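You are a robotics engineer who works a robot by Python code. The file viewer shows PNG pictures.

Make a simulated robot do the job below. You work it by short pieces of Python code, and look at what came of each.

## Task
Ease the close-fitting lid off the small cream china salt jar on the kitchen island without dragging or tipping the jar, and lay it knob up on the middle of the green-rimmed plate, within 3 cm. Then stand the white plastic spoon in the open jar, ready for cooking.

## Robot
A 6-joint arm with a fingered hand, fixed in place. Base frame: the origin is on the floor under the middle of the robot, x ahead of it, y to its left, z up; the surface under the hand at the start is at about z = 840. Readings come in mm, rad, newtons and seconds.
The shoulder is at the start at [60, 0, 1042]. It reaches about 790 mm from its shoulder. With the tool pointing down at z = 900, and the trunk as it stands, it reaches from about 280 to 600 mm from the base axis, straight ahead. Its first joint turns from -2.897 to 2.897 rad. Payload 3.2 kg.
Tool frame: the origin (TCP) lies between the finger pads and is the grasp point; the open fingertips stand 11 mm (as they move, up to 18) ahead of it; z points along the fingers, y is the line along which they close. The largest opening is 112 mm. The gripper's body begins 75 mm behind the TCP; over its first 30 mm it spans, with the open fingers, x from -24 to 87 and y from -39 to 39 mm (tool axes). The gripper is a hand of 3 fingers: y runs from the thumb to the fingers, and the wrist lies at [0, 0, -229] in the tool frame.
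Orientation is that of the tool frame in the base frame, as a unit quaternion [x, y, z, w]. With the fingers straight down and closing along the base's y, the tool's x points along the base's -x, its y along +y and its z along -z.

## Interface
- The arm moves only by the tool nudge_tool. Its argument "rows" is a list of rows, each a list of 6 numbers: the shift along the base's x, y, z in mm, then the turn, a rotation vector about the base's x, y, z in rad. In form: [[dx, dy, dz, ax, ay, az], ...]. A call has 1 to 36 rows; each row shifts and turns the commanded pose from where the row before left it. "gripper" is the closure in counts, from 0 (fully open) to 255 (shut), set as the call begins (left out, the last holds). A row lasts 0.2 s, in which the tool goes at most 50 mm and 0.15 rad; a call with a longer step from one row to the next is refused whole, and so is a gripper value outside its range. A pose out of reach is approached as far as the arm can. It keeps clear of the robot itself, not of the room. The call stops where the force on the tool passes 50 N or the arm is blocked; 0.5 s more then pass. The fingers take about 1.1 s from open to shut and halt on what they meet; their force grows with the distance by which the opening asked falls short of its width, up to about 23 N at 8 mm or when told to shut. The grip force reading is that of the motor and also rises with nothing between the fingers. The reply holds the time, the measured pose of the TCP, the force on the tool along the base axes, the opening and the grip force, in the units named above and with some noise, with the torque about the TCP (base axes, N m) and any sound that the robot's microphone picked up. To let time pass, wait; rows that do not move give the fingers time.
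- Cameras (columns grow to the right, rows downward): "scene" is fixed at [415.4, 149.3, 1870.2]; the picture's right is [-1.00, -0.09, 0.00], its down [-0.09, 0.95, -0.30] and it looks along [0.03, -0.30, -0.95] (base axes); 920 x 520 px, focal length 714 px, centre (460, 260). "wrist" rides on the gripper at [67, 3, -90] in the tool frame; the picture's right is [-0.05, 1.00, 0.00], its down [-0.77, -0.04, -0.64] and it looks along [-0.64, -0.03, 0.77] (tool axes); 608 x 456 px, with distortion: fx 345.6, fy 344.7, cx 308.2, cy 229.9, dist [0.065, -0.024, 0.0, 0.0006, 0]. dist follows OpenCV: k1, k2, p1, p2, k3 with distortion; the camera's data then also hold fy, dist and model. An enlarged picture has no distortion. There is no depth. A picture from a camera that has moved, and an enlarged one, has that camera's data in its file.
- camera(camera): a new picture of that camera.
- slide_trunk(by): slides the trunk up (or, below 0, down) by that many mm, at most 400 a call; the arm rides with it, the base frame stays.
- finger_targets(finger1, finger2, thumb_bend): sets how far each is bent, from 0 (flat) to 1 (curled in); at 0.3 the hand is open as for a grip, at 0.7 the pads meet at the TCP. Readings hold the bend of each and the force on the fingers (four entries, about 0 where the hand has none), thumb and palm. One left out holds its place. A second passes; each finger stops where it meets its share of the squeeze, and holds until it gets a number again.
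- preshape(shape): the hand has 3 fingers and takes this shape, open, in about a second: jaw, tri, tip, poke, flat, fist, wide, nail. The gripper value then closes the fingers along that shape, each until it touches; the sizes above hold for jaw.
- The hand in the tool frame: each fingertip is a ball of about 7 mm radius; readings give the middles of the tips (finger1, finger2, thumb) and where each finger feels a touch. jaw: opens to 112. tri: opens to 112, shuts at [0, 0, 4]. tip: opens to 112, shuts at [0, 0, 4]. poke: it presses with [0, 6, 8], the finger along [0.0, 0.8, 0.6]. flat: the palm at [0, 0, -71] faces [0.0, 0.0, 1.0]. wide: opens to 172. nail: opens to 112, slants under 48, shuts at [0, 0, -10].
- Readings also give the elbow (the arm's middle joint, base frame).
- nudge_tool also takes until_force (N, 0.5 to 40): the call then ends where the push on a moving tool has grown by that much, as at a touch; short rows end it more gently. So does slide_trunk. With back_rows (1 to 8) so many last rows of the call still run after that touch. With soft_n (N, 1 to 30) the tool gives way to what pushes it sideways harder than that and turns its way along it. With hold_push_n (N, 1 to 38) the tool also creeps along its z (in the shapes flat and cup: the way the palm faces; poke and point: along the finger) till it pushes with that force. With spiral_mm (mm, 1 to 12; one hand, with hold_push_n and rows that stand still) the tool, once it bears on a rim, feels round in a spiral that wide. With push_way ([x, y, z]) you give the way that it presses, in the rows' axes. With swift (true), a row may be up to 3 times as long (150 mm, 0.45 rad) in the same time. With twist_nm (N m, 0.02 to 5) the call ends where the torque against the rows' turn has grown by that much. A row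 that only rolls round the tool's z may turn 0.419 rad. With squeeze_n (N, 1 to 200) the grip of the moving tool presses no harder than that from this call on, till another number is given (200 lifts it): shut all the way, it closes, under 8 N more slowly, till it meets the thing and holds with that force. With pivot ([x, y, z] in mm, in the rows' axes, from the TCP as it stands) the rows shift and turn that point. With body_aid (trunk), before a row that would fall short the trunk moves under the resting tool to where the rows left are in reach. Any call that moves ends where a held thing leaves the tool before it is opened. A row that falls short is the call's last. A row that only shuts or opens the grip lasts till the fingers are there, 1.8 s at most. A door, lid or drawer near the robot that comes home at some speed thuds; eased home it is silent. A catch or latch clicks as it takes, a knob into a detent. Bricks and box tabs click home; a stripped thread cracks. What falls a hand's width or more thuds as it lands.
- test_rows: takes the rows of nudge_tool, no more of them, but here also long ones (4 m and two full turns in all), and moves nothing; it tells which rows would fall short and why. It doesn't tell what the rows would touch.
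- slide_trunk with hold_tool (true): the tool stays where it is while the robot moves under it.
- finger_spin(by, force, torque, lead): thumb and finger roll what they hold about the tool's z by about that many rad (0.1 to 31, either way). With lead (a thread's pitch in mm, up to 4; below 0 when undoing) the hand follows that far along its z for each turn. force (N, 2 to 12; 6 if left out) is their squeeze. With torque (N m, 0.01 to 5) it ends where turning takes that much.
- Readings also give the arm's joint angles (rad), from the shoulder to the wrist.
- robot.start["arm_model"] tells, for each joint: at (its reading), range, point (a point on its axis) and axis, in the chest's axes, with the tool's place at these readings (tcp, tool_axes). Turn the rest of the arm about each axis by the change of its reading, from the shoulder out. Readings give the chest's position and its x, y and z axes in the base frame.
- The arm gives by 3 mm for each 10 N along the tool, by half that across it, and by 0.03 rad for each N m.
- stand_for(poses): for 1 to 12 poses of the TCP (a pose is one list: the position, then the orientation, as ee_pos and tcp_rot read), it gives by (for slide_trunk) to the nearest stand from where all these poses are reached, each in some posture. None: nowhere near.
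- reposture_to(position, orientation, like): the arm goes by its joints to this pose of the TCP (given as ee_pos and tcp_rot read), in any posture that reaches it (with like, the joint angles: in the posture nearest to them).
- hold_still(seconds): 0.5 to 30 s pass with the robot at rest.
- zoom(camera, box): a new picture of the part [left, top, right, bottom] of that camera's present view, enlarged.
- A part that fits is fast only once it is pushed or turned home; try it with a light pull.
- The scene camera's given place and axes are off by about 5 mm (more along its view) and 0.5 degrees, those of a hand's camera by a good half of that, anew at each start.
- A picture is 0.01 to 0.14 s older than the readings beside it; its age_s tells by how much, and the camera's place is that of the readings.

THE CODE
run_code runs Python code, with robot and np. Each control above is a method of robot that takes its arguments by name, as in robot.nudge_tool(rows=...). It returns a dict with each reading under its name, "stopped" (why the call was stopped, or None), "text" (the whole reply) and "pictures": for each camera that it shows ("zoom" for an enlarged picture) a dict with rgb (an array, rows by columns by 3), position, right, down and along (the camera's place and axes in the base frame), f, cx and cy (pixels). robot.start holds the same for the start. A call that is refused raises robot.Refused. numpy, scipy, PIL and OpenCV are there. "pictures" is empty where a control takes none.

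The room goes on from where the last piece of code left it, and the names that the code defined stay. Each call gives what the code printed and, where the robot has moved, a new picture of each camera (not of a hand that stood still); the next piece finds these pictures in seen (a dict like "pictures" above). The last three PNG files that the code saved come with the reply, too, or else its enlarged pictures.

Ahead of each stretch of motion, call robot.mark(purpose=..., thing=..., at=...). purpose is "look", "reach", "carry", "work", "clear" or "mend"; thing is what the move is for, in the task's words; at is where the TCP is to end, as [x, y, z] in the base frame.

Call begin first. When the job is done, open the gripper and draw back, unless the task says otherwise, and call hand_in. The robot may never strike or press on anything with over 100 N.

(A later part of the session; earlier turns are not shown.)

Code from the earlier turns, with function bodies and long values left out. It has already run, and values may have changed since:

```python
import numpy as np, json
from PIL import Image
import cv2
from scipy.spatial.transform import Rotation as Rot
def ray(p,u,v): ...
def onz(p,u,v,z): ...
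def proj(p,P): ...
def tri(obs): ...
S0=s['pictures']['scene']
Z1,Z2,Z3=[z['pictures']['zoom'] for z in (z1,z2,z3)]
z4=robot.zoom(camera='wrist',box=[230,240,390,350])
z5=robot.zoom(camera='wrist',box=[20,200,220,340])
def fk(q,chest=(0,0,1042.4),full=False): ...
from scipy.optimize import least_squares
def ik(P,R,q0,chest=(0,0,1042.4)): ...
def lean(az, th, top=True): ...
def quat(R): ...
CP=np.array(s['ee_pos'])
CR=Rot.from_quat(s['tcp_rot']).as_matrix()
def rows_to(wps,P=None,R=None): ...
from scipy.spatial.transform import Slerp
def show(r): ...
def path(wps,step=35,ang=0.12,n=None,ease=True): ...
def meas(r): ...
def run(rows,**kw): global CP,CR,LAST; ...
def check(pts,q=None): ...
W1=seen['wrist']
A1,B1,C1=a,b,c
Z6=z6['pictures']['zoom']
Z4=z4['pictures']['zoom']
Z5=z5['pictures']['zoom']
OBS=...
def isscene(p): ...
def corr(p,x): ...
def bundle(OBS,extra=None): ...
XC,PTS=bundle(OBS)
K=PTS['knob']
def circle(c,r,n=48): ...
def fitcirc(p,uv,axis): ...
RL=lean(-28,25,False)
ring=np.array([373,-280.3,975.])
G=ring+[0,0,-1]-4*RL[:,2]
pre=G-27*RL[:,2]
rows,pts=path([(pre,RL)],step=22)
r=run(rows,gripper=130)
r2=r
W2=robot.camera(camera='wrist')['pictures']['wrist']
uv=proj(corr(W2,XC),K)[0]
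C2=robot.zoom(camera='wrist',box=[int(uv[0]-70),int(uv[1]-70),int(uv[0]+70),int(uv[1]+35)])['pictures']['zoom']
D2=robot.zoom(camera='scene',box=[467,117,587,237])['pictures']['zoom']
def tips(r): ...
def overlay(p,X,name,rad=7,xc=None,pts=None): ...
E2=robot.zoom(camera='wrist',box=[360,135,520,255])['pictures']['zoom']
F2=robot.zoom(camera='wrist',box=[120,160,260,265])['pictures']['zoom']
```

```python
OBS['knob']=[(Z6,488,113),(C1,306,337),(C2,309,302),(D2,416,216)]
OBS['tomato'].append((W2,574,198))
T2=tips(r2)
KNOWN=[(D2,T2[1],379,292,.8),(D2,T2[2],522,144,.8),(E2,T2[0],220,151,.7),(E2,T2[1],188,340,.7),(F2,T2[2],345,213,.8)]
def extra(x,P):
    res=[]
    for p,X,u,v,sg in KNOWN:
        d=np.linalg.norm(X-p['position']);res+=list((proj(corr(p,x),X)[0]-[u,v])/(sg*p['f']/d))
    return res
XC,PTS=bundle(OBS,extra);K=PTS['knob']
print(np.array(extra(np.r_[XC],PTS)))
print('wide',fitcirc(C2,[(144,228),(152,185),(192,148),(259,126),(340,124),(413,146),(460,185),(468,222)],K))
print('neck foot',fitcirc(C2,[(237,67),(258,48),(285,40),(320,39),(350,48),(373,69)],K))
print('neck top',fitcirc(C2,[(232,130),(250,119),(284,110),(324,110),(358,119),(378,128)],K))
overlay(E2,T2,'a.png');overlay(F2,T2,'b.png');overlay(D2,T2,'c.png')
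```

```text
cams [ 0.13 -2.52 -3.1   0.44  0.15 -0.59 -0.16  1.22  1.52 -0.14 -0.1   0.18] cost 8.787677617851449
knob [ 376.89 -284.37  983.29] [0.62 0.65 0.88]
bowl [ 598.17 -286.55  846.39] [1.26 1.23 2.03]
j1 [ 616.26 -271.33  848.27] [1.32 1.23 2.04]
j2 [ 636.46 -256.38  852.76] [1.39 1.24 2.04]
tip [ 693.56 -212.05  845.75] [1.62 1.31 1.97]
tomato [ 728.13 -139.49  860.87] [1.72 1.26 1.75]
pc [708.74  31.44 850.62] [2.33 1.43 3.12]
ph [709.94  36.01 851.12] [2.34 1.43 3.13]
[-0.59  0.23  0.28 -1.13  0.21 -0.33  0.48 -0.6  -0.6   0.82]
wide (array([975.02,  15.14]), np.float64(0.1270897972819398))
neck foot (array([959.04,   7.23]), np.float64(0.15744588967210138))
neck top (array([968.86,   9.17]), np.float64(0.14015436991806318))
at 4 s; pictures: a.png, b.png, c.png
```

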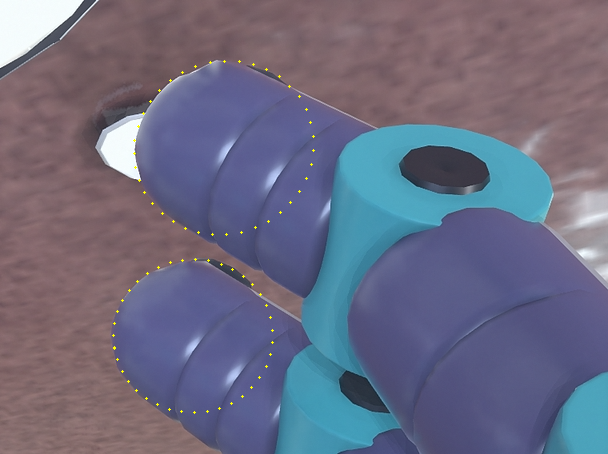

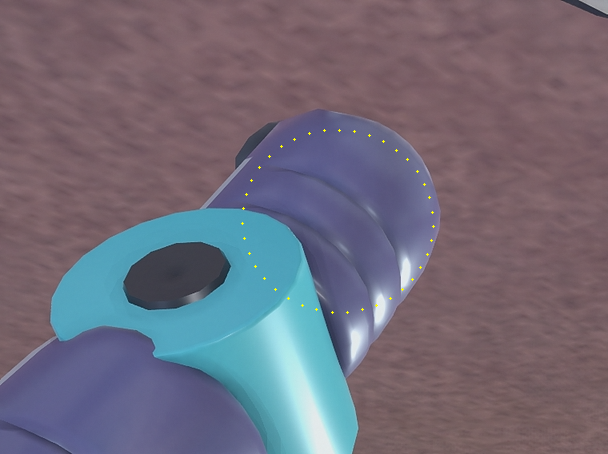

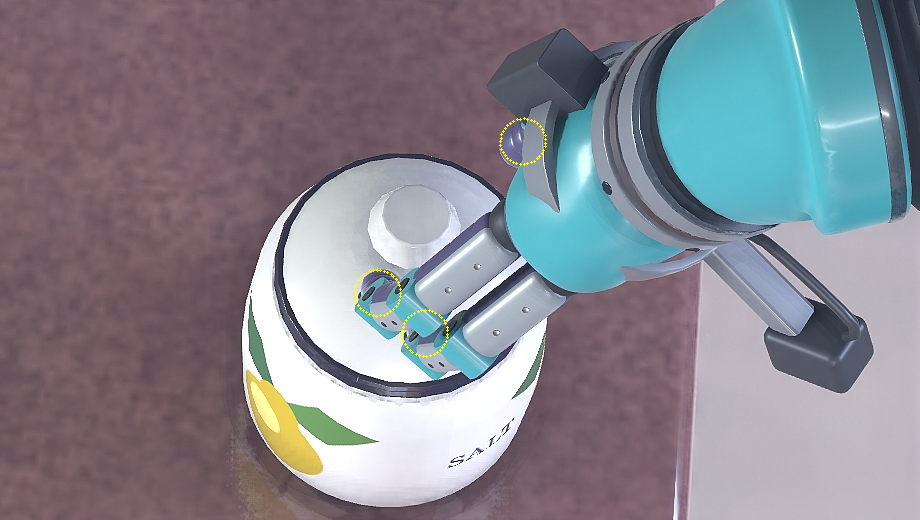

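```python
ring=np.array([376.9,-284.4,975.])
G=ring+[0,0,-1.5]-3.8*RL[:,2]
off=np.array([0,0.9,0.5])
rows,pts=path([(G-off,RL)],step=10)
robot.mark(purpose='reach',thing='lid of the salt jar',at=G.tolist())
r=run(rows+[[0]*6]*2,gripper=158);show(r);r3=r
print(G,tips(r)-ring)
C3=robot.zoom(camera='wrist',box=[190,120,430,300])['pictures']['zoom']
D3=robot.zoom(camera='scene',box=[467,117,587,237])['pictures']['zoom']
overlay(C3,tips(r),'a.png',pts=np.r_[circle(ring,15),circle(K,11)]);overlay(D3,tips(r),'c.png',pts=np.r_[circle(ring,15),circle(K,11)])
```

```text
cmd [ 375.48 -284.55  976.44] err [-1.28  0.85 -0.94] [-0.24 -0.18 -0.02]
stopped None
t 6.2
ee_pos [374.2, -283.7, 975.5]
tcp_rot [0.236, 0.947, -0.054, 0.212]
wrist_force [0.4, 0.9, -0.3]
moment [-0.02, -0.01, -0.01]
width 43.2
finger_force 0.1
bend [0.55, 0.55, 0.54]
finger forces [0.0, 0.0, 0.1, 0.0, 0.0, 0.0]
fingertips [[9.7, 27.7, 4.1], [-10.3, 27.8, 3.0], [0.4, -28.7, 3.2]]
joint angles [0.805, 0.246, 0.0, 2.0, 0.14, 0.565, -2.257]
chest position [0.1, 0.6, 1042.4]
mean force [0.27, -0.08, 0.25]
joints allow a turn about the tool's z of [5.236, -0.698]
[ 375.48 -283.65  976.94] [[  4.1   28.44  -7.41]
 [ 19.71  20.27   2.12]
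 [-15.3  -25.11  -2.5 ]]
at 6 s; pictures: scene, wrist, a.png, c.png
```

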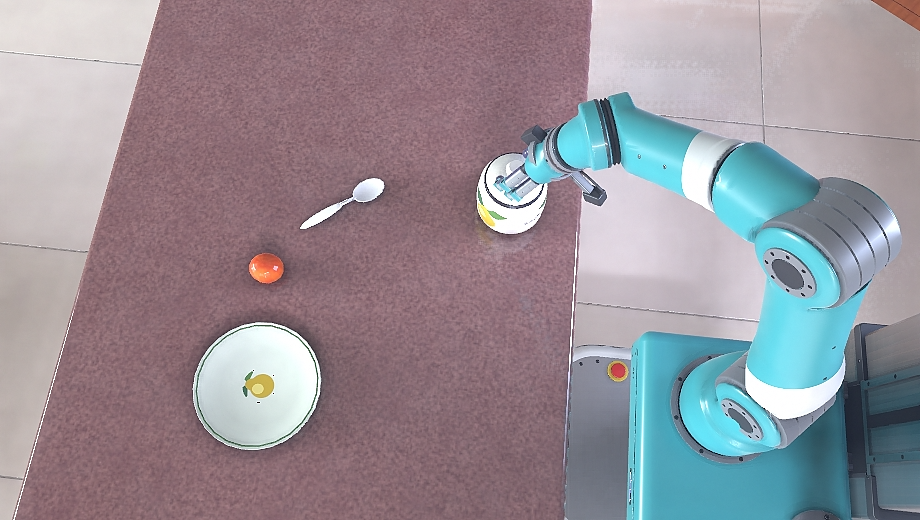

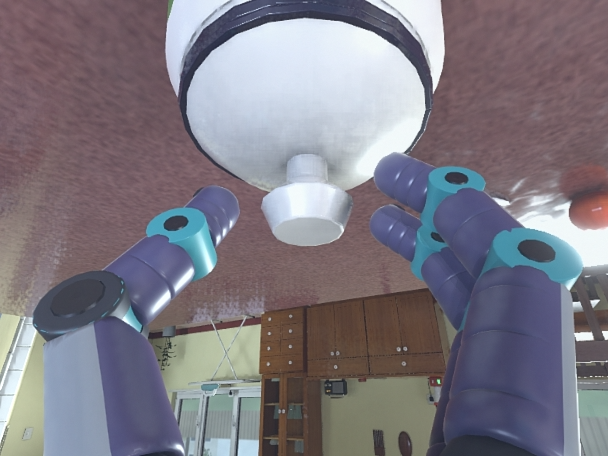

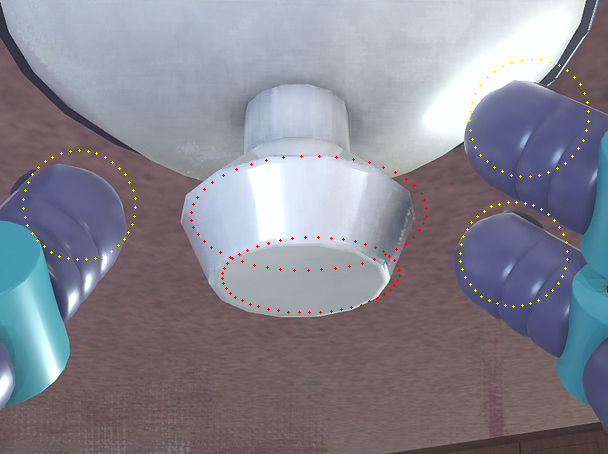

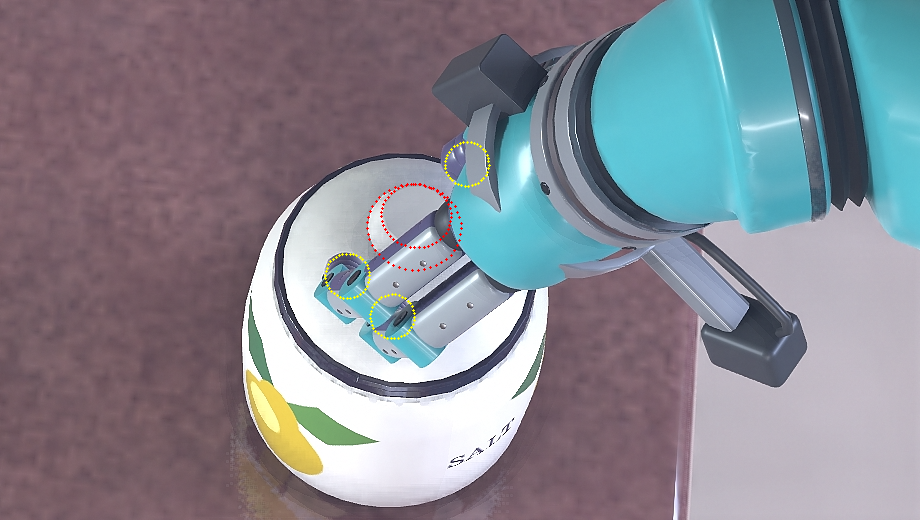

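```python
robot.mark(purpose='reach',thing='lid of the salt jar',at=CP.tolist())
r=run([[0]*6],gripper=255,squeeze_n=7);show(r);r4=r;print(r['text'])
C4=robot.zoom(camera='wrist',box=[190,120,430,300])['pictures']['zoom']
D4=robot.zoom(camera='scene',box=[467,117,587,237])['pictures']['zoom']
```

```text
cmd [ 375.48 -284.55  976.44] err [-1.28  1.05 -0.64] [-0.4  -0.25  0.08]
stopped None
t 7.5
ee_pos [374.2, -283.5, 975.8]
tcp_rot [0.235, 0.947, -0.055, 0.213]
wrist_force [-0.2, 0.0, 0.8]
moment [0.01, 0.04, -0.04]
width 22.2
finger_force 5.1
bend [0.64, 0.62, 0.61]
finger forces [1.1, 1.3, 0.1, 0.1, 2.4, 0.0]
fingertips [[9.2, 14.5, 5.1], [-10.4, 18.4, 5.4], [0.0, -20.1, 3.4]]
joint angles [0.805, 0.246, 0.0, 2.0, 0.14, 0.565, -2.257]
chest position [0.1, 0.6, 1042.4]
mean force [0.51, -0.08, 0.2]
touch [[6.3, 12.8, 2.1], [-5.5, 13.2, 5.0], [-0.3, -14.7, 2.6]]
joints allow a turn about the tool's z of [5.236, -0.698]
t: 7.5
ee_pos: [374.2, -283.5, 975.8]
tcp_rot: [0.235, 0.947, -0.055, 0.213]
wrist_force: [-0.2, 0.0, 0.8]
mean force: [0.51, -0.08, 0.2]
moment: [0.01, 0.04, -0.04]
width: 22.2
finger_force: 5.1
shape: jaw
bend: [0.64, 0.62, 0.61]
finger forces: [1.1, 1.3, 0.1, 0.1, 2.4, 0.0]
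fingertips: [[9.2, 14.5, 5.1], [-10.4, 18.4, 5.4], [0.0, -20.1, 3.4]]
touch: [[6.3, 12.8, 2.1], [-5.5, 13.2, 5.0], [-0.3, -14.7, 2.6]]
joint angles: [0.805, 0.246, 0.0, 2.0, 0.14, 0.565, -2.257]
elbow: [135.8, -78.3, 1320.5]
joints allow a turn about the tool's z of: [5.236, -0.698]
trunk travel left (down, up): [-525.0, 65.0]
chest position: [0.1, 0.6, 1042.4]
chest axes: [[1.0, 0.0, 0.0], [0.0, 1.0, 0.0], [0.0, 0.0, 1.0]]
at 8 s; pictures: scene, wrist, 062_zoom.png, 063_zoom.png
```

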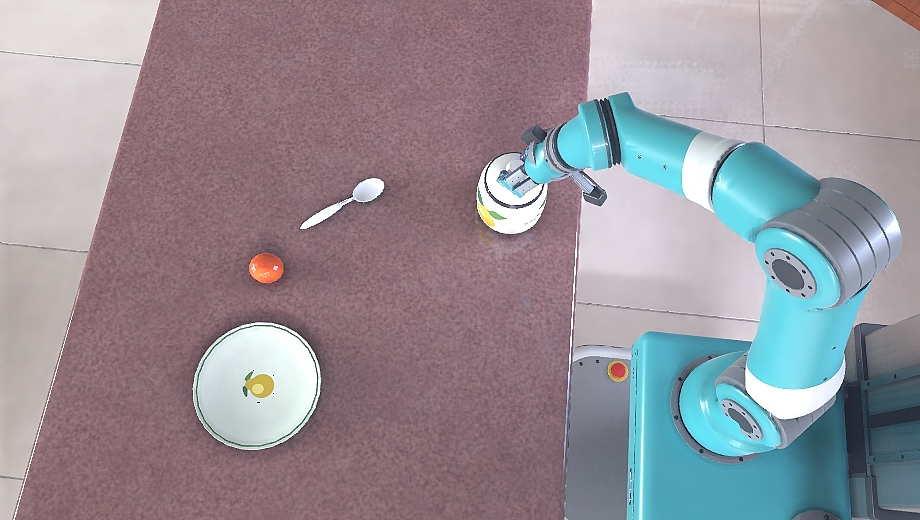

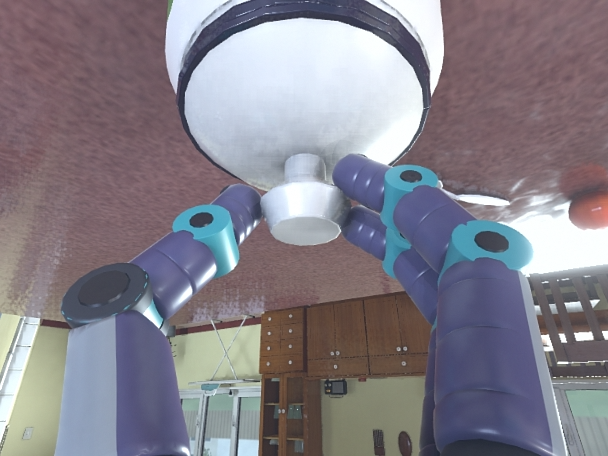

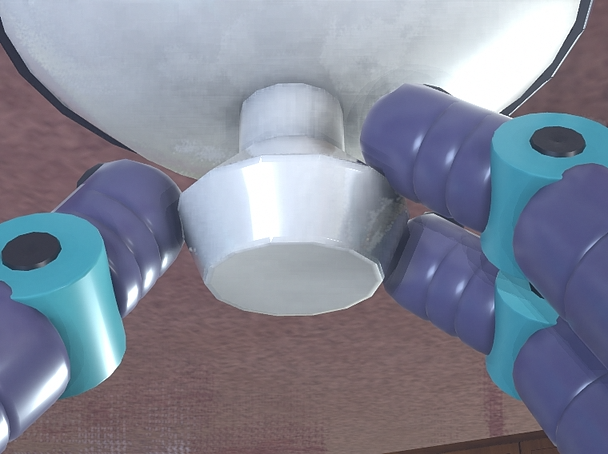

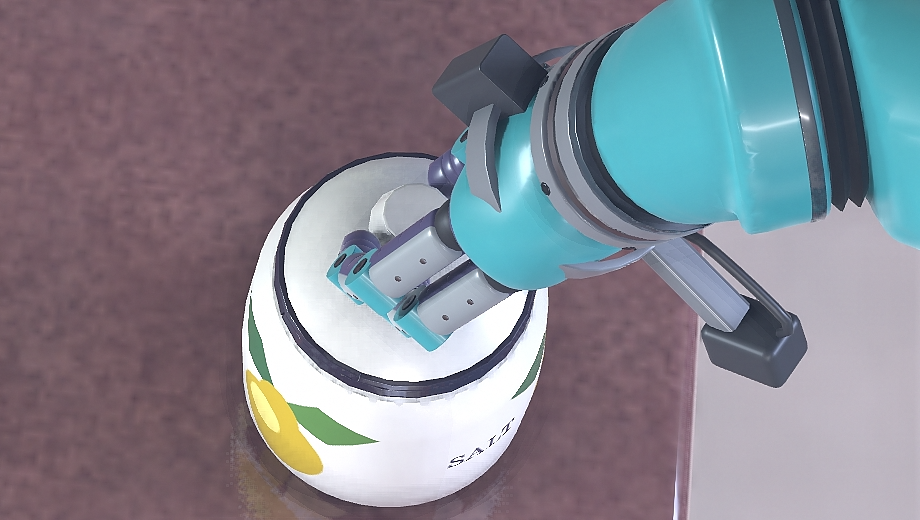

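```python
robot.mark(purpose='work',thing='lid of the salt jar',at=(CP+[0,0,5]).tolist())
r=run([[0,0,0.5,0,0,0]]*2+[[0,0,1,0,0,0]]*4+[[0]*6]*3,squeeze_n=10,until_force=4);show(r);r5=r
C5=robot.zoom(camera='wrist',box=[150,0,470,240])['pictures']['zoom']
D5=robot.zoom(camera='scene',box=[467,117,587,237])['pictures']['zoom']
```

```text
cmd [ 375.48 -284.55  981.44] err [-0.48  0.25 -0.84] [-0.24 -0.18 -0.02]
stopped None
t 9.6
ee_pos [375.0, -284.3, 980.6]
tcp_rot [0.236, 0.947, -0.054, 0.212]
wrist_force [-0.4, 0.0, -0.3]
moment [-0.03, 0.03, 0.03]
width 22.4
finger_force 7.0
bend [0.64, 0.62, 0.61]
finger forces [2.8, 3.5, 0.0, 0.1, 6.3, 0.0]
fingertips [[9.8, 15.5, 3.9], [-10.1, 16.6, 4.9], [0.1, -19.0, 3.3]]
joint angles [0.805, 0.241, 0.0, 1.991, 0.127, 0.583, -2.251]
chest position [0.1, 0.6, 1042.4]
mean force [0.2, -0.04, -0.95]
touch [[6.0, 13.3, 1.6], [-6.9, 14.9, 4.8], [-0.4, -13.9, 2.3]]
joints allow a turn about the tool's z of [5.236, -0.698]
at 10 s; pictures: scene, wrist, 066_zoom.png, 067_zoom.png
```

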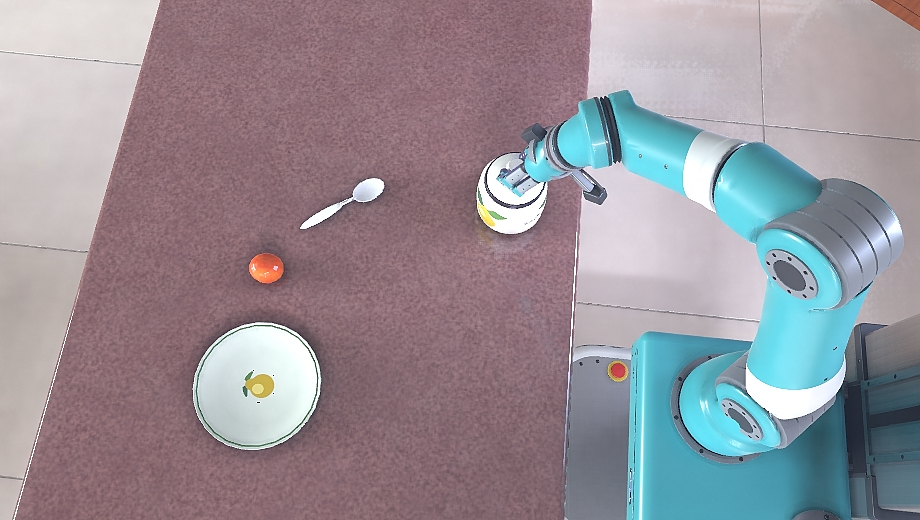

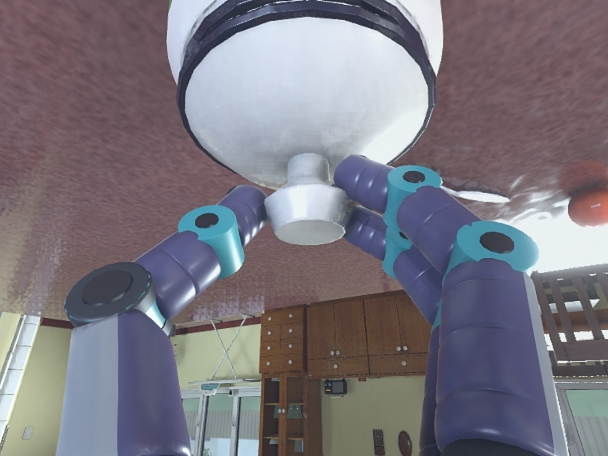

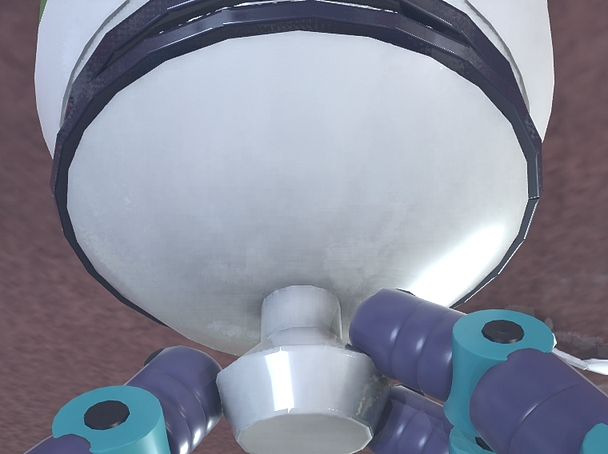

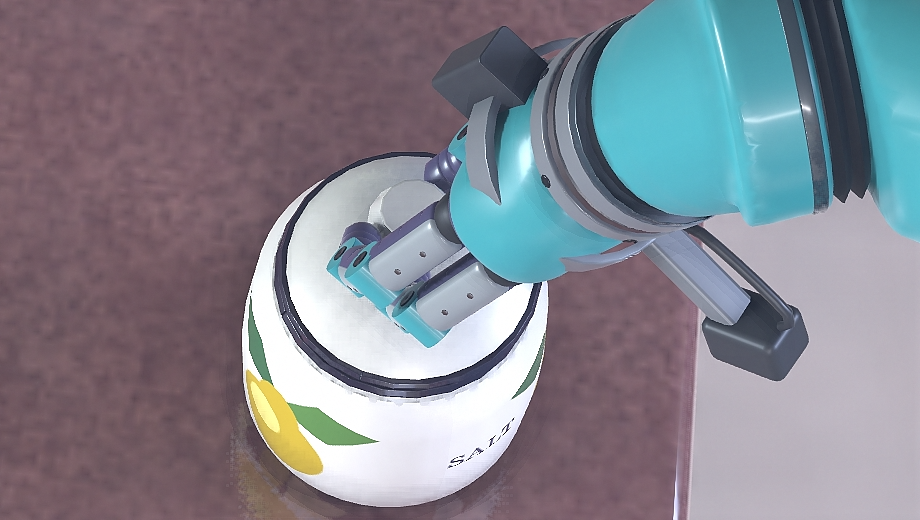

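```python
robot.mark(purpose='work',thing='lid of the salt jar',at=(CP+[0,0,30]).tolist())
r=run([[0,0,1.5,0,0,0]]*6+[[0,0,2.5,0,0,0]]*2+[[0,0,4,0,0,0]]*4+[[0]*6]*2,until_force=2.5);show(r);r6=r
C6=robot.zoom(camera='wrist',box=[150,0,470,240])['pictures']['zoom']
D6=robot.zoom(camera='scene',box=[467,117,587,237])['pictures']['zoom']
```

```text
cmd [ 375.48 -284.55 1011.44] err [ 0.12  0.15 -0.24] [-0.4  -0.25  0.08]
stopped None
t 12.6
ee_pos [375.6, -284.4, 1011.2]
tcp_rot [0.235, 0.947, -0.055, 0.213]
wrist_force [-0.8, 0.4, -0.9]
moment [0.01, -0.05, -0.04]
width 14.6
finger_force 10.5
bend [0.69, 0.67, 0.65]
finger forces [3.2, 4.0, 0.1, 0.0, 7.9, 0.0]
fingertips [[10.2, 8.9, 3.6], [-9.9, 11.2, 4.1], [0.4, -11.4, 2.1]]
joint angles [0.803, 0.192, 0.0, 1.925, 0.047, 0.71, -2.232]
chest position [0.1, 0.6, 1042.4]
mean force [-0.01, 0.12, -1.62]
touch [[9.6, 8.1, 1.3], [-5.8, 9.2, 1.6], [0.9, -10.8, 0.6]]
joints allow a turn about the tool's z of [5.236, -0.698]
at 13 s; pictures: scene, wrist, 070_zoom.png, 071_zoom.png
```

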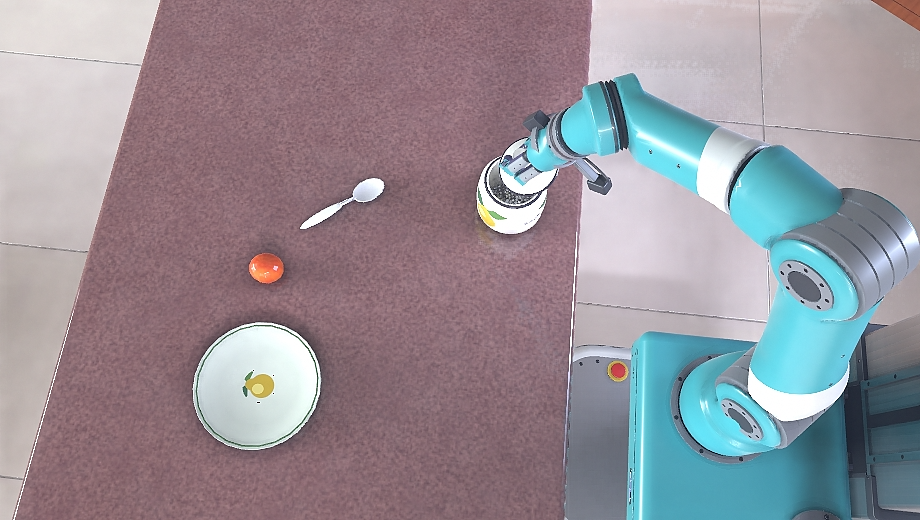

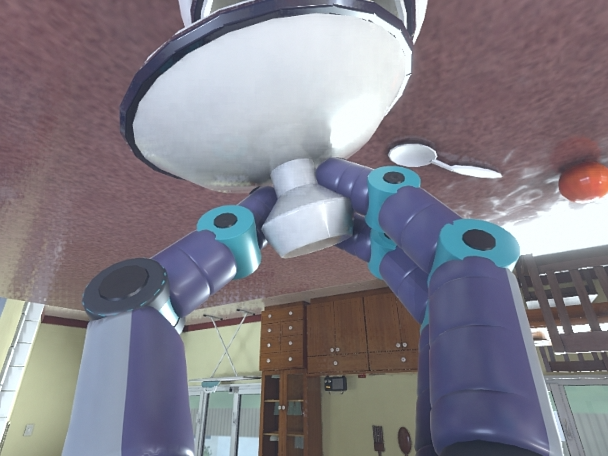

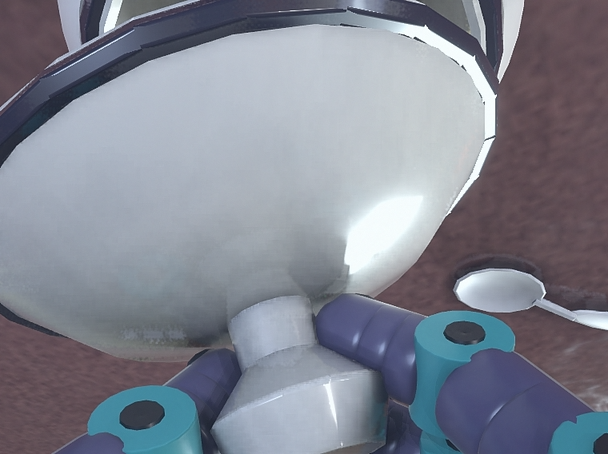

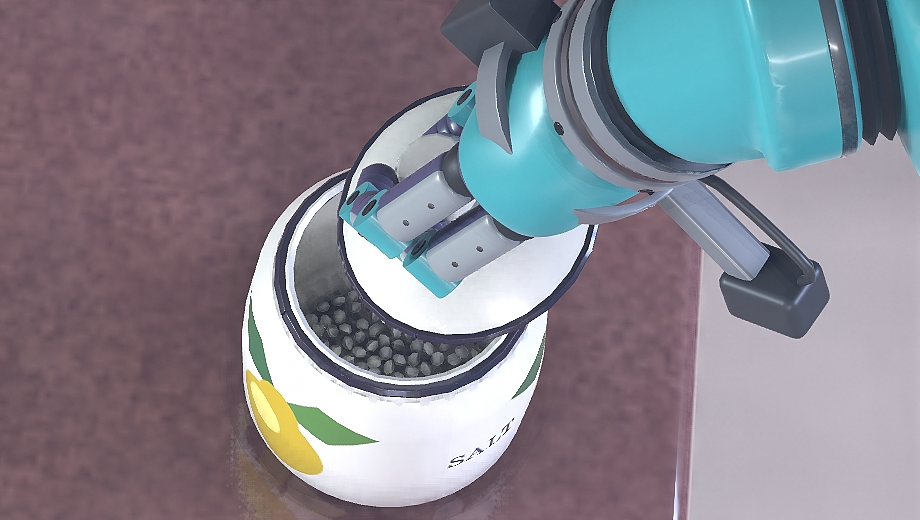

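```python
W6=seen['wrist']
G6=robot.zoom(camera='wrist',box=[100,0,460,270])['pictures']['zoom']
H6=robot.zoom(camera='wrist',box=[235,145,395,265])['pictures']['zoom']
I6=robot.zoom(camera='scene',box=[485,125,570,210])['pictures']['zoom']
Image.fromarray(G6['rgb']).resize((1216,912),Image.LANCZOS).save('a.png');Image.fromarray(H6['rgb']).save('b.png');Image.fromarray(I6['rgb']).save('c.png')
print('lid edge',fitcirc(A1,[(77,124),(75,168),(83,213),(133,288),(190,323),(440,308),(497,240),(510,153),(490,70),(435,15),(125,35)],K))
print('lid edge',fitcirc(Z6,[(311,190),(318,140),(345,92),(420,46),(475,38),(560,62),(615,112),(639,185),(620,260),(560,320),(480,338),(400,322),(335,270)],K))
print('lid edge',fitcirc(W2,[(203,97),(207,70),(230,42),(262,26),(300,21),(345,28),(380,52),(396,90),(386,128),(355,156),(235,150),(212,125)],K))
```

```text
lid edge (array([941.88,  42.19]), np.float64(1.1670801327466762))
lid edge (array([942.02,  40.63]), np.float64(0.6474839543700952))
lid edge (array([943.55,  41.39]), np.float64(0.9064373458521118))
at 13 s; pictures: a.png, b.png, c.png
```

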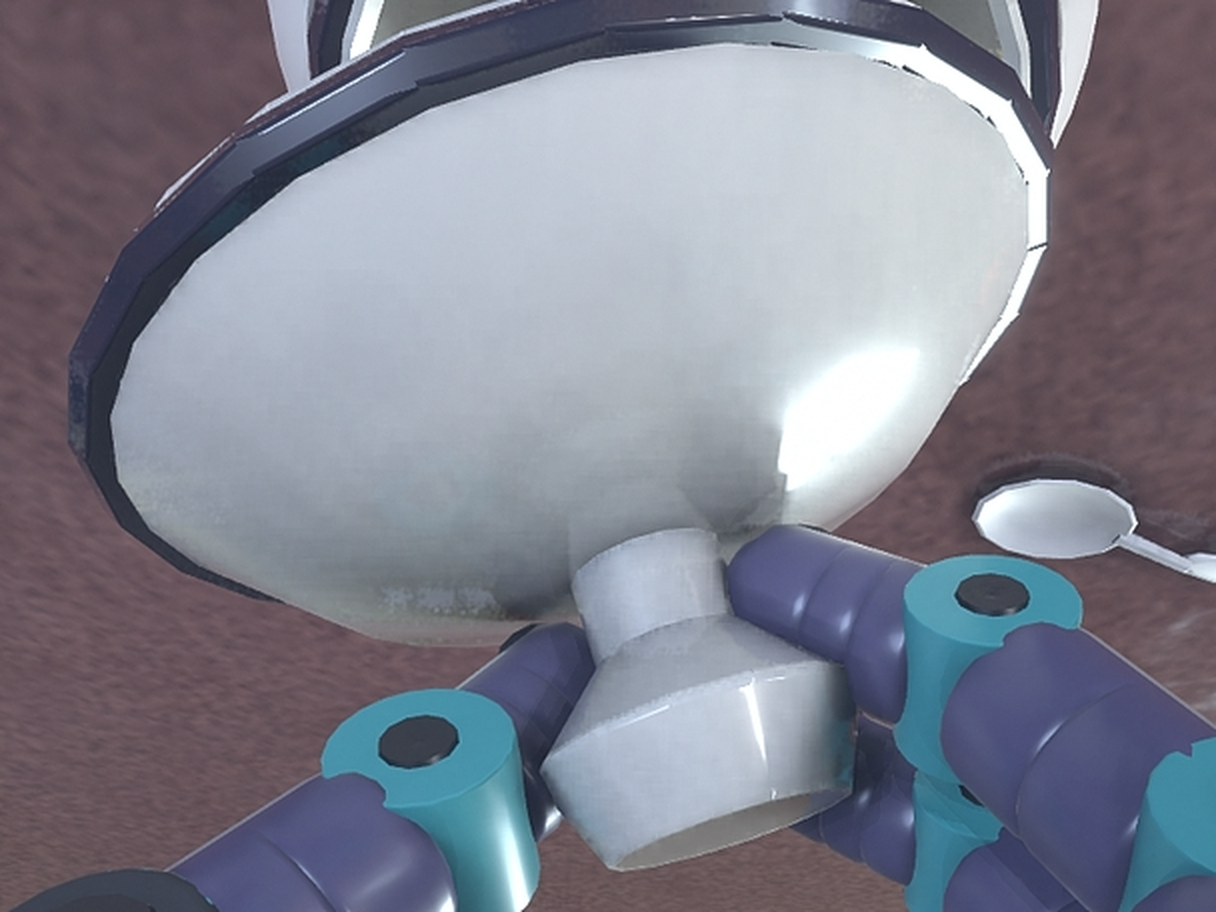

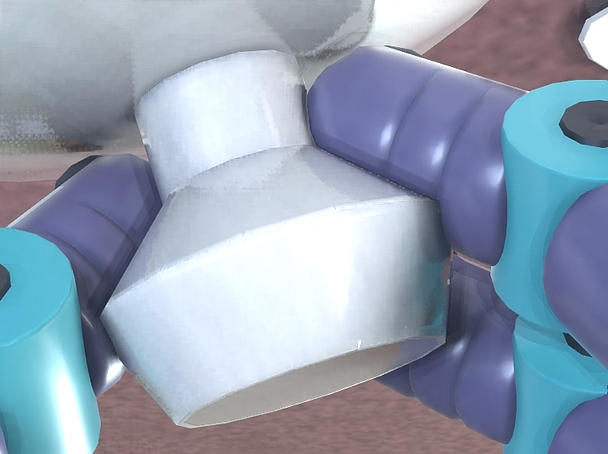

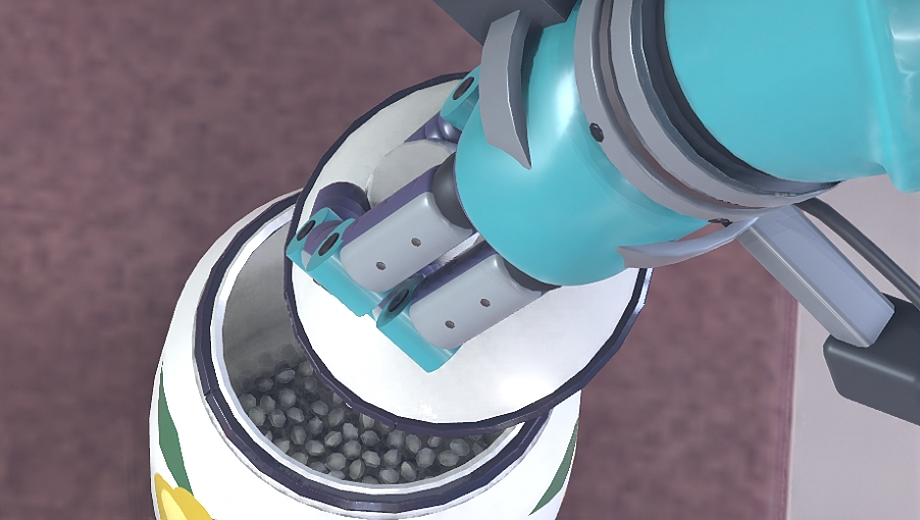

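```python
def ringres(p,uv,T,n,h,rad):
    p=corr(p,XC);c=T+h*n
    e1=np.cross(n,[1,0,0]);e1/=np.linalg.norm(e1);e2=np.cross(n,e1)
    t=np.linspace(0,2*np.pi,1500)[:,None];q=proj(p,c+rad*(np.cos(t)*e1+np.sin(t)*e2))
    sc=np.linalg.norm(c-p['position'])/p['f']
    return [np.min(np.linalg.norm(q-[u,v],axis=1))*sc for u,v in uv]
def fitlid(data,T0,a0=(0,0)):
    def f(x):
        n=np.array([x[3],x[4],1.]);n/=np.linalg.norm(n)
        return np.concatenate([ringres(p,uv,x[:3],n,h,rad) for p,uv,h,rad in data])
    r=least_squares(f,np.r_[T0,a0],diff_step=None,x_scale=[1,1,1,.02,.02])
    n=np.array([r.x[3],r.x[4],1.]);n/=np.linalg.norm(n)
    print('top',r.x[:3],'n',n,'tilt',np.degrees(np.arccos(n[2])),'rms',np.sqrt(np.mean(r.fun**2)))
    return r.x[:3],n
e=np.array([(111,420),(135,340),(190,262),(300,178),(430,105),(580,62),(730,43),(860,55),(970,105),(1025,180),(1027,250),(995,325),(118,480),(150,530),(220,577)])/2
data=[(G6,e,-41,41.3),
 (I6,[(298,310),(310,355),(350,400),(420,422),(480,421),(540,400),(600,350),(634,300),(303,215),(335,155),(385,108),(440,84)],-41,41.3),
 (H6,[(103,310),(160,270),(245,232),(340,206),(410,196)],-8.3,15.1),
 (H6,[(137,105),(165,80),(210,57),(250,50),(285,53)],-24.2,7.2),
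 (H6,[(182,425),(215,400),(280,370),(360,346),(420,337),(444,340),(390,370),(310,403),(240,424)],0,11.1)]
TL,NL=fitlid(data,np.array([378,-284,1027.]),(0.25,0.15))
print('tool frame',CR.T@(TL-CP),CR.T@NL)
```

```text
top [ 375.05 -281.45 1025.56] n [0.35 0.12 0.93] tilt 21.627571561334904 rms 0.6725817912774941
tool frame [ -4.3    2.53 -13.57] [-0.62  0.27 -0.73]
at 13 s; pictures: none, as the robot has not moved
```

```python
nT=CR.T@NL;tT=CR.T@(TL-CP)
def level(az,nT):
    R=Rot.align_vectors([[0,0,1]],[nT])[0].as_matrix()
    a=np.degrees(np.arctan2(R[1,2],R[0,2]))
    return Rot.from_euler('z',az-a,degrees=True).as_matrix()@R
PC=np.array([710.5,32.5,847.])
R=Rot.align_vectors([[0,0,1]],[NL])[0].as_matrix()@CR;print(np.degrees(np.arctan2(R[1,2],R[0,2])))
for az in (-35,-20,25):
    RP=level(az,nT);top=PC+[0,0,56]
    P=top-RP@tT
    Rm=Slerp([0,1],Rot.from_matrix([CR,RP]))(0.2).as_matrix()
    rows,pts=path([(CP+[35,35,14],Rm),(P+[-45,-35,85],RP),(P+[0,0,35],RP),(P,RP)],step=33)
    print(az);check(pts)
```

```text
-8.482990310854372
-35
[ 383. -277. 1015.] [ 0.78  0.19  0.    1.93  0.04  0.7  -2.17] 0.0
[ 399. -260. 1023.] [ 0.71  0.16  0.    1.94  0.01  0.67 -2.02] 0.0
[ 422. -238. 1025.] [ 0.61  0.16  0.    1.95 -0.05  0.61 -1.81] 0.0
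[ 445. -216. 1024.] [ 0.51  0.17  0.    1.94 -0.14  0.57 -1.59] 0.0
[ 468. -193. 1023.] [ 0.42  0.2   0.    1.93 -0.25  0.54 -1.35] 0.0
[ 492. -169. 1020.] [ 0.32  0.24  0.    1.9  -0.39  0.52 -1.11] 0.0
[ 517. -146. 1017.] [ 0.23  0.28  0.    1.85 -0.53  0.53 -0.87] 0.0
[ 541. -123. 1013.] [ 0.15  0.34  0.    1.79 -0.65  0.55 -0.67] 0.0
[ 565. -100. 1008.] [ 0.07  0.41  0.    1.72 -0.76  0.58 -0.49] 0.0
[ 589.  -78. 1002.] [ 0.01  0.49  0.    1.63 -0.85  0.63 -0.36] 0.0
[612. -57. 995.] [-0.05  0.57  0.    1.53 -0.92  0.68 -0.25] 0.0
[634. -37. 988.] [-0.1   0.65  0.    1.41 -0.96  0.74 -0.18] 0.0
[656. -18. 980.] [-0.14  0.75  0.    1.28 -1.    0.8  -0.13] 0.0
[677.   0. 971.] [-0.18  0.85  0.    1.13 -1.01  0.88 -0.13] 0.0
[702.  19. 951.] [-0.21  1.01  0.    0.9  -0.99  0.96 -0.21] 0.0
[715.  29. 925.] [-0.22  1.12  0.    0.76 -0.99  0.99 -0.22] 0.0
[715.  29. 902.] [-0.22  1.15  0.    0.78 -1.01  0.95 -0.16] 0.0
[715.  29. 890.] [-0.22  1.17  0.    0.79 -1.02  0.92 -0.13] 0.0
-20
[ 383. -277. 1015.] [ 0.78  0.19  0.    1.92  0.05  0.71 -2.19] 0.0
[ 400. -260. 1023.] [ 0.72  0.17  0.    1.93  0.04  0.69 -2.1 ] 0.0
[ 422. -238. 1025.] [ 0.64  0.17  0.    1.94  0.03  0.64 -1.96] 0.0
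[ 445. -216. 1024.] [ 0.55  0.18  0.    1.93 -0.01  0.59 -1.81] 0.0
[ 469. -193. 1023.] [ 0.46  0.2   0.    1.92 -0.07  0.55 -1.63] 0.0
[ 493. -169. 1020.] [ 0.37  0.23  0.    1.9  -0.16  0.51 -1.44] 0.0
[ 517. -146. 1017.] [ 0.28  0.28  0.    1.86 -0.26  0.48 -1.25] 0.0
[ 541. -122. 1013.] [ 0.21  0.33  0.    1.81 -0.37  0.47 -1.05] 0.0
[ 565.  -99. 1008.] [ 0.13  0.39  0.    1.75 -0.48  0.46 -0.87] 0.0
[ 589.  -77. 1002.] [ 0.07  0.45  0.    1.68 -0.58  0.47 -0.71] 0.0
[612. -56. 995.] [ 0.01  0.52  0.    1.61 -0.68  0.48 -0.56] 0.0
[635. -36. 988.] [-0.04  0.6   0.    1.52 -0.75  0.5  -0.45] 0.0
[657. -17. 980.] [-0.08  0.68  0.    1.42 -0.81  0.53 -0.36] 0.0
[678.   1. 971.] [-0.11  0.76  0.    1.3  -0.84  0.57 -0.32] 0.0
[703.  20. 951.] [-0.15  0.89  0.    1.12 -0.83  0.63 -0.36] 0.0
[716.  30. 925.] [-0.16  0.99  0.    1.03 -0.85  0.64 -0.33] 0.0
[716.  30. 902.] [-0.16  1.03  0.    1.04 -0.89  0.59 -0.25] 0.0
[716.  30. 890.] [-0.16  1.05  0.    1.05 -0.92  0.57 -0.21] 0.0
25
[ 383. -277. 1015.] [ 0.79  0.19  0.    1.91  0.07  0.73 -2.26] 0.0
[ 400. -260. 1023.] [ 0.76  0.19  0.    1.89  0.12  0.76 -2.32] 0.0
[ 422. -238. 1025.] [ 0.7   0.2   0.    1.88  0.18  0.76 -2.35] 0.0
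[ 445. -215. 1024.] [ 0.63  0.22  0.    1.87  0.21  0.74 -2.34] 0.0
[ 469. -192. 1023.] [ 0.56  0.24  0.    1.85  0.25  0.72 -2.33] 0.0
[ 493. -168. 1020.] [ 0.5   0.28  0.    1.82  0.29  0.7  -2.32] 0.0
[ 517. -144. 1017.] [ 0.43  0.32  0.    1.79  0.33  0.68 -2.32] 0.0
[ 541. -120. 1013.] [ 0.37  0.37  0.    1.74  0.37  0.66 -2.32] 0.0
[ 565.  -97. 1008.] [ 0.32  0.42  0.    1.69  0.42  0.64 -2.33] 0.0
[ 589.  -74. 1002.] [ 0.27  0.48  0.    1.62  0.46  0.63 -2.35] 0.0
[612. -53. 996.] [ 0.23  0.55  0.    1.55  0.5   0.63 -2.38] 0.0
[635. -32. 988.] [ 0.19  0.62  0.    1.46  0.54  0.63 -2.41] 0.0
[656. -13. 980.] [ 0.16  0.7   0.    1.37  0.58  0.64 -2.44] 0.0
[678.   5. 971.] [ 0.13  0.78  0.    1.26  0.58  0.66 -2.43] 0.0
[703.  24. 951.] [ 0.08  0.9   0.    1.11  0.51  0.65 -2.33] 0.0
[716.  34. 925.] [ 0.06  0.99  0.    1.03  0.51  0.63 -2.31] 0.0
[716.  34. 902.] [ 0.06  1.03  0.    1.04  0.59  0.58 -2.37] 0.0
[716.  34. 890.] [ 0.06  1.05  0.    1.05  0.63  0.56 -2.4 ] 0.0
at 13 s; pictures: none, as the robot has not moved
```

```python
RP=level(-22,nT);P=PC+[0,0,56]-RP@tT
Rm=Slerp([0,1],Rot.from_matrix([CR,RP]))(0.15).as_matrix()
rows,pts=path([(CP+[22,22,16],Rm),(P+[-50,-42,88],RP),(P+[0,0,36],RP)],step=28)
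print(len(rows),robot.test_rows(rows=rows)['text'])
robot.mark(purpose='carry',thing='lid of the salt jar',at=P.tolist())
r=run(rows+[[0]*6]*2);show(r);r7=r
W7=robot.camera(camera='wrist')['pictures']['wrist']
G7=robot.zoom(camera='wrist',box=[100,0,460,270])['pictures']['zoom']
I7=robot.zoom(camera='scene',box=[180,305,340,465])['pictures']['zoom']
J7=robot.zoom(camera='scene',box=[467,147,557,237])['pictures']['zoom']
```

```text
20 every row is in reach
fingertips at the last pose, as now bent (base frame): [[718.0, 43.0, 919.0], [730.0, 32.0, 932.0], [709.0, 21.0, 921.0]]
cmd [715.42  29.82 925.68] err [0.38 0.18 1.02] [-0.31 -0.13 -0.21]
stopped None
t 17.0
ee_pos [715.8, 30.0, 926.7]
tcp_rot [0.358, 0.859, 0.001, 0.366]
wrist_force [-0.6, -0.5, -1.4]
moment [0.0, -0.02, -0.02]
width 8.7
finger_force 10.2
bend [0.7, 0.71, 0.67]
finger forces [4.9, 2.3, 0.0, 0.1, 5.0, 0.0]
fingertips [[10.2, 6.5, 3.1], [-10.0, 6.1, 3.1], [-0.2, -9.4, 1.7]]
joint angles [-0.175, 1.005, 0.0, 0.998, -0.888, 0.688, -0.295]
chest position [0.2, 0.7, 1042.4]
mean force [0.35, -0.22, -1.43]
touch [[9.8, 11.9, -1.5], [-5.7, 5.8, 0.0], [0.4, -9.1, -6.5]]
joints allow a turn about the tool's z of [3.316, -2.618]
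at 17 s; pictures: scene, wrist, 079_zoom.png, 080_zoom.png, 081_zoom.png
```

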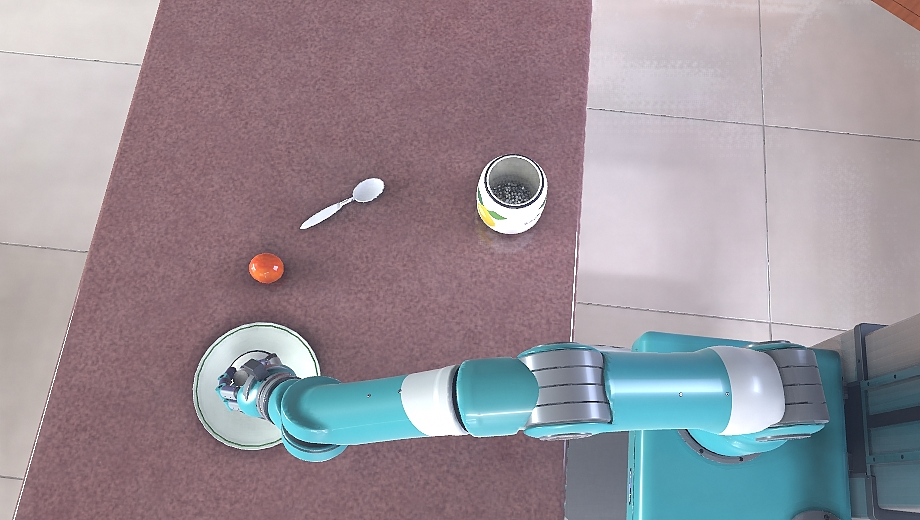

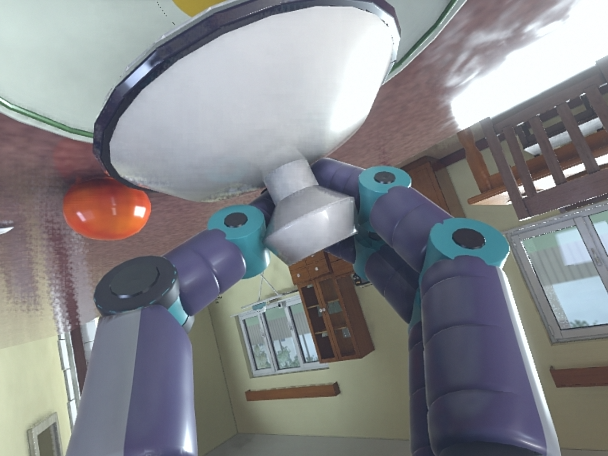

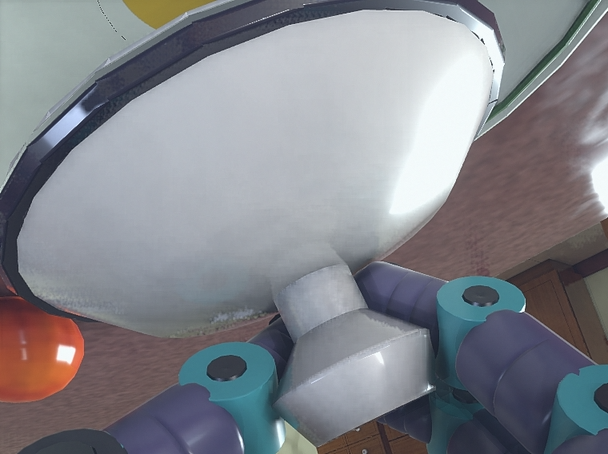

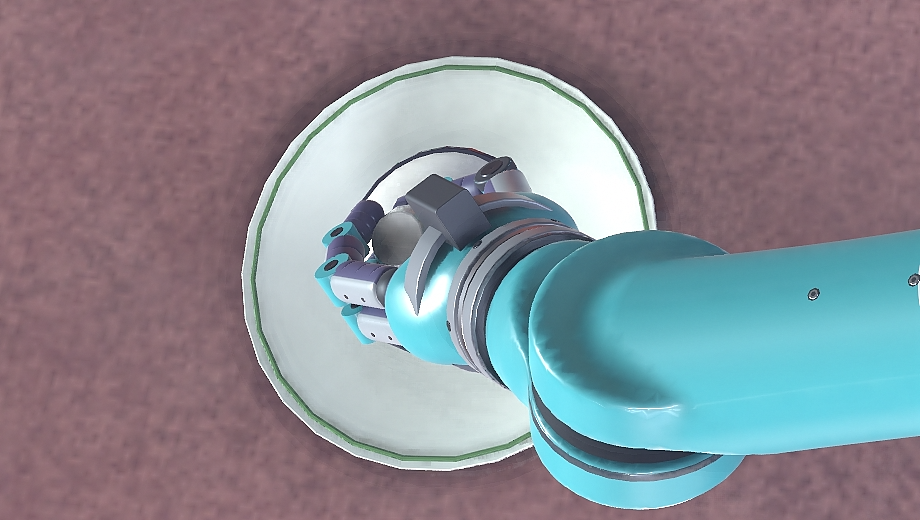

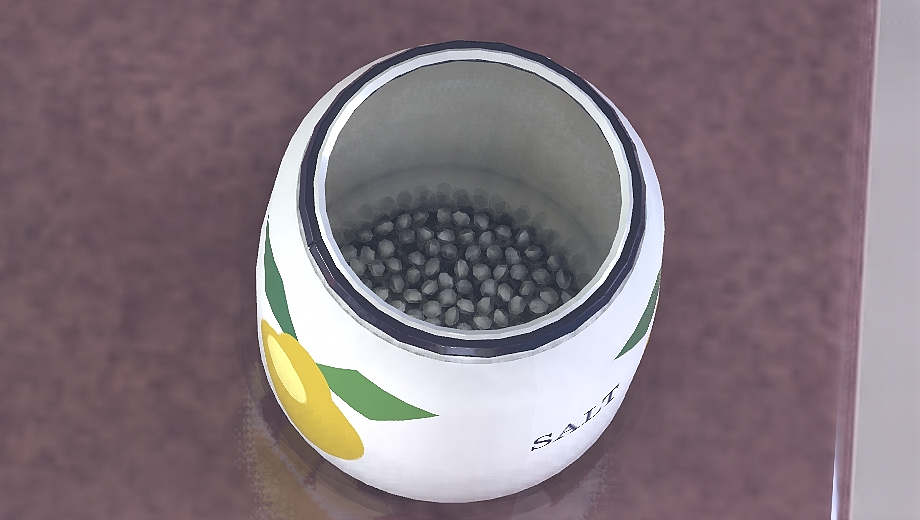

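```python
data=[(G7,[(17,245),(24,205),(60,160),(120,105),(200,58),(290,22),(375,9),(435,13),(475,38),(492,65),(490,98),(20,280),(42,301),(80,316)],-41,41.3),
 (I7,[(372,196),(390,173),(420,157),(450,152),(478,156)],-41,41.3),
 (G7,[(277,399),(300,381),(335,362),(375,345),(415,332)],-8.3,15.1),
 (G7,[(274,298),(287,284),(308,273),(330,266),(345,266)],-24.2,7.2),
 (G7,[(320,446),(375,418),(432,389)],0,11.1)]
TL,NL=fitlid(data,CP+CR@tT,(0.1,0.05))
print('tool frame',CR.T@(TL-CP),CR.T@NL,'centre',TL-50*NL)
overlay(G7,[],'a.png')
OBS['tomato'].append((W7,107.5,208))
print(proj(corr(W7,XC),PTS['tomato']))
print(onz(corr(Z3,XC),458,262,847), onz(corr(Z3,XC),451,263,860))
def fitfree(p,uv,z):
    Q=np.array([onz(corr(p,XC),u,v,z)[:2] for u,v in uv])
    r=least_squares(lambda x:np.linalg.norm(Q-x[:2],axis=1)-x[2],np.r_[Q.mean(0),40]);return r.x,np.abs(r.fun).max()
for z in (855,860,865,870):
    print(z,fitfree(Z3,[(242,275),(262,190),(350,90),(455,56),(545,72),(630,150),(658,240),(635,340),(560,428),(445,471),(350,452),(275,388)],z),
      fitfree(Z4,[(63,225),(85,175),(165,112),(290,86),(410,110),(495,175),(516,235),(480,315),(400,365),(295,383),(180,363),(95,310)],z))
```

```text
top [709.69  36.89 939.19] n [0.15 0.07 0.99] tilt 9.353612255899078 rms 0.6871888165803531
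tool frame [ -1.32   5.35 -15.33] [-0.65  0.4  -0.65] centre [702.28  33.55 889.85]
[[109.4  214.41]]
[709.8   30.95 847.  ] [709.01  33.17 860.  ]
855 (array([711.34,  30.27,  89.93]), np.float64(0.871032391926164)) (array([718.48,  31.23,  92.03]), np.float64(1.5280436341375605))
860 (array([709.89,  30.85,  89.49]), np.float64(0.8667580747042933)) (array([712.24,  31.59,  90.68]), np.float64(1.505625816704196))
865 (array([708.44,  31.43,  89.05]), np.float64(0.862483754442664)) (array([705.99,  31.94,  89.33]), np.float64(1.4832079989558906))
870 (array([706.99,  32.  ,  88.61]), np.float64(0.8582094305317725)) (array([699.74,  32.3 ,  87.98]), np.float64(1.4607901829122056))
at 17 s; pictures: a.png
```

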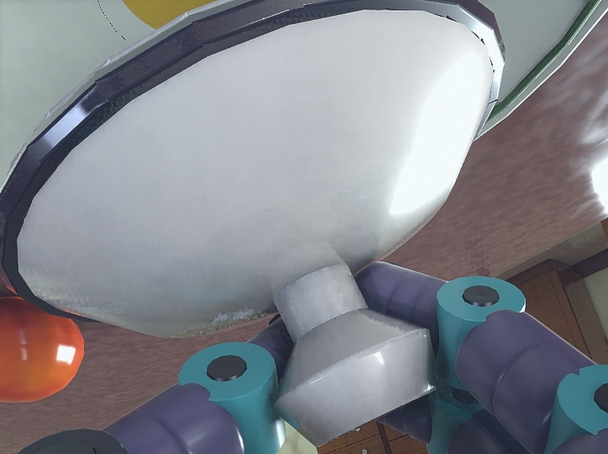

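```python
nT=CR.T@NL;tT=CR.T@(TL-CP);cT=tT-50*nT
Rf=Rot.align_vectors([[0,0,1]],[NL])[0];RP=Rot.from_rotvec(0.75*Rf.as_rotvec()).as_matrix()@CR
cen=np.array([709.5,31.2,866.])
P=cen-RP@cT
rows,pts=path([(P,RP)],n=6,ease=False)
rows+= [[0,0,-2.5,0,0,0]]*2+[[0,0,-1.5,0,0,0]]*14
check([pts[-1],(P-[0,0,20],RP)]);print(robot.test_rows(rows=rows)['text'])
robot.mark(purpose='carry',thing='lid of the salt jar',at=(P-[0,0,15]).tolist())
r=run(rows,until_force=2.0);show(r);r8=r
G8=robot.zoom(camera='wrist',box=[100,0,460,270])['pictures']['zoom']
I8=robot.zoom(camera='scene',box=[180,305,340,465])['pictures']['zoom']
```

```text
[719.  26. 903.] [-0.15  1.    0.    1.17 -1.16  0.44  0.17] 0.0
[719.  26. 883.] [-0.15  1.04  0.    1.17 -1.25  0.42  0.28] 0.0
every row is in reach
fingertips at the last pose, as now bent (base frame): [[721.0, 37.0, 871.0], [728.0, 24.0, 883.0], [714.0, 20.0, 873.0]]
cmd [718.4  27.8 886.3] err [0. 0. 0.] [0. 0. 0.]
stopped stopped in row 18: the force on the tool changed by as much as was asked; the commanded pose now lies on the row's line, as far along as the tool got
t 21.2
ee_pos [718.4, 27.8, 886.3]
tcp_rot [0.367, 0.837, 0.047, 0.403]
wrist_force [0.1, -0.6, 0.5]
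moment [0.01, -0.04, 0.0]
width 3.5
finger_force 9.7
bend [0.71, 0.73, 0.69]
finger forces [8.1, 0.0, 0.0, 0.0, 5.3, 0.1]
fingertips [[10.1, 5.0, 3.3], [-10.2, 1.0, 2.1], [-0.6, -6.4, 2.0]]
joint angles [-0.152, 1.028, 0.0, 1.169, -1.239, 0.421, 0.271]
chest position [0.1, 0.7, 1042.4]
touch [[11.3, 9.0, 2.5], None, [-0.8, -7.1, -5.3]]
joints allow a turn about the tool's z of [2.793, -3.316]
stopped in row 18 the force on the tool changed by as much as was asked; the commanded pose now lies on the row's line, as far along as the tool got
at 21 s; pictures: scene, wrist, 085_zoom.png, 086_zoom.png
```

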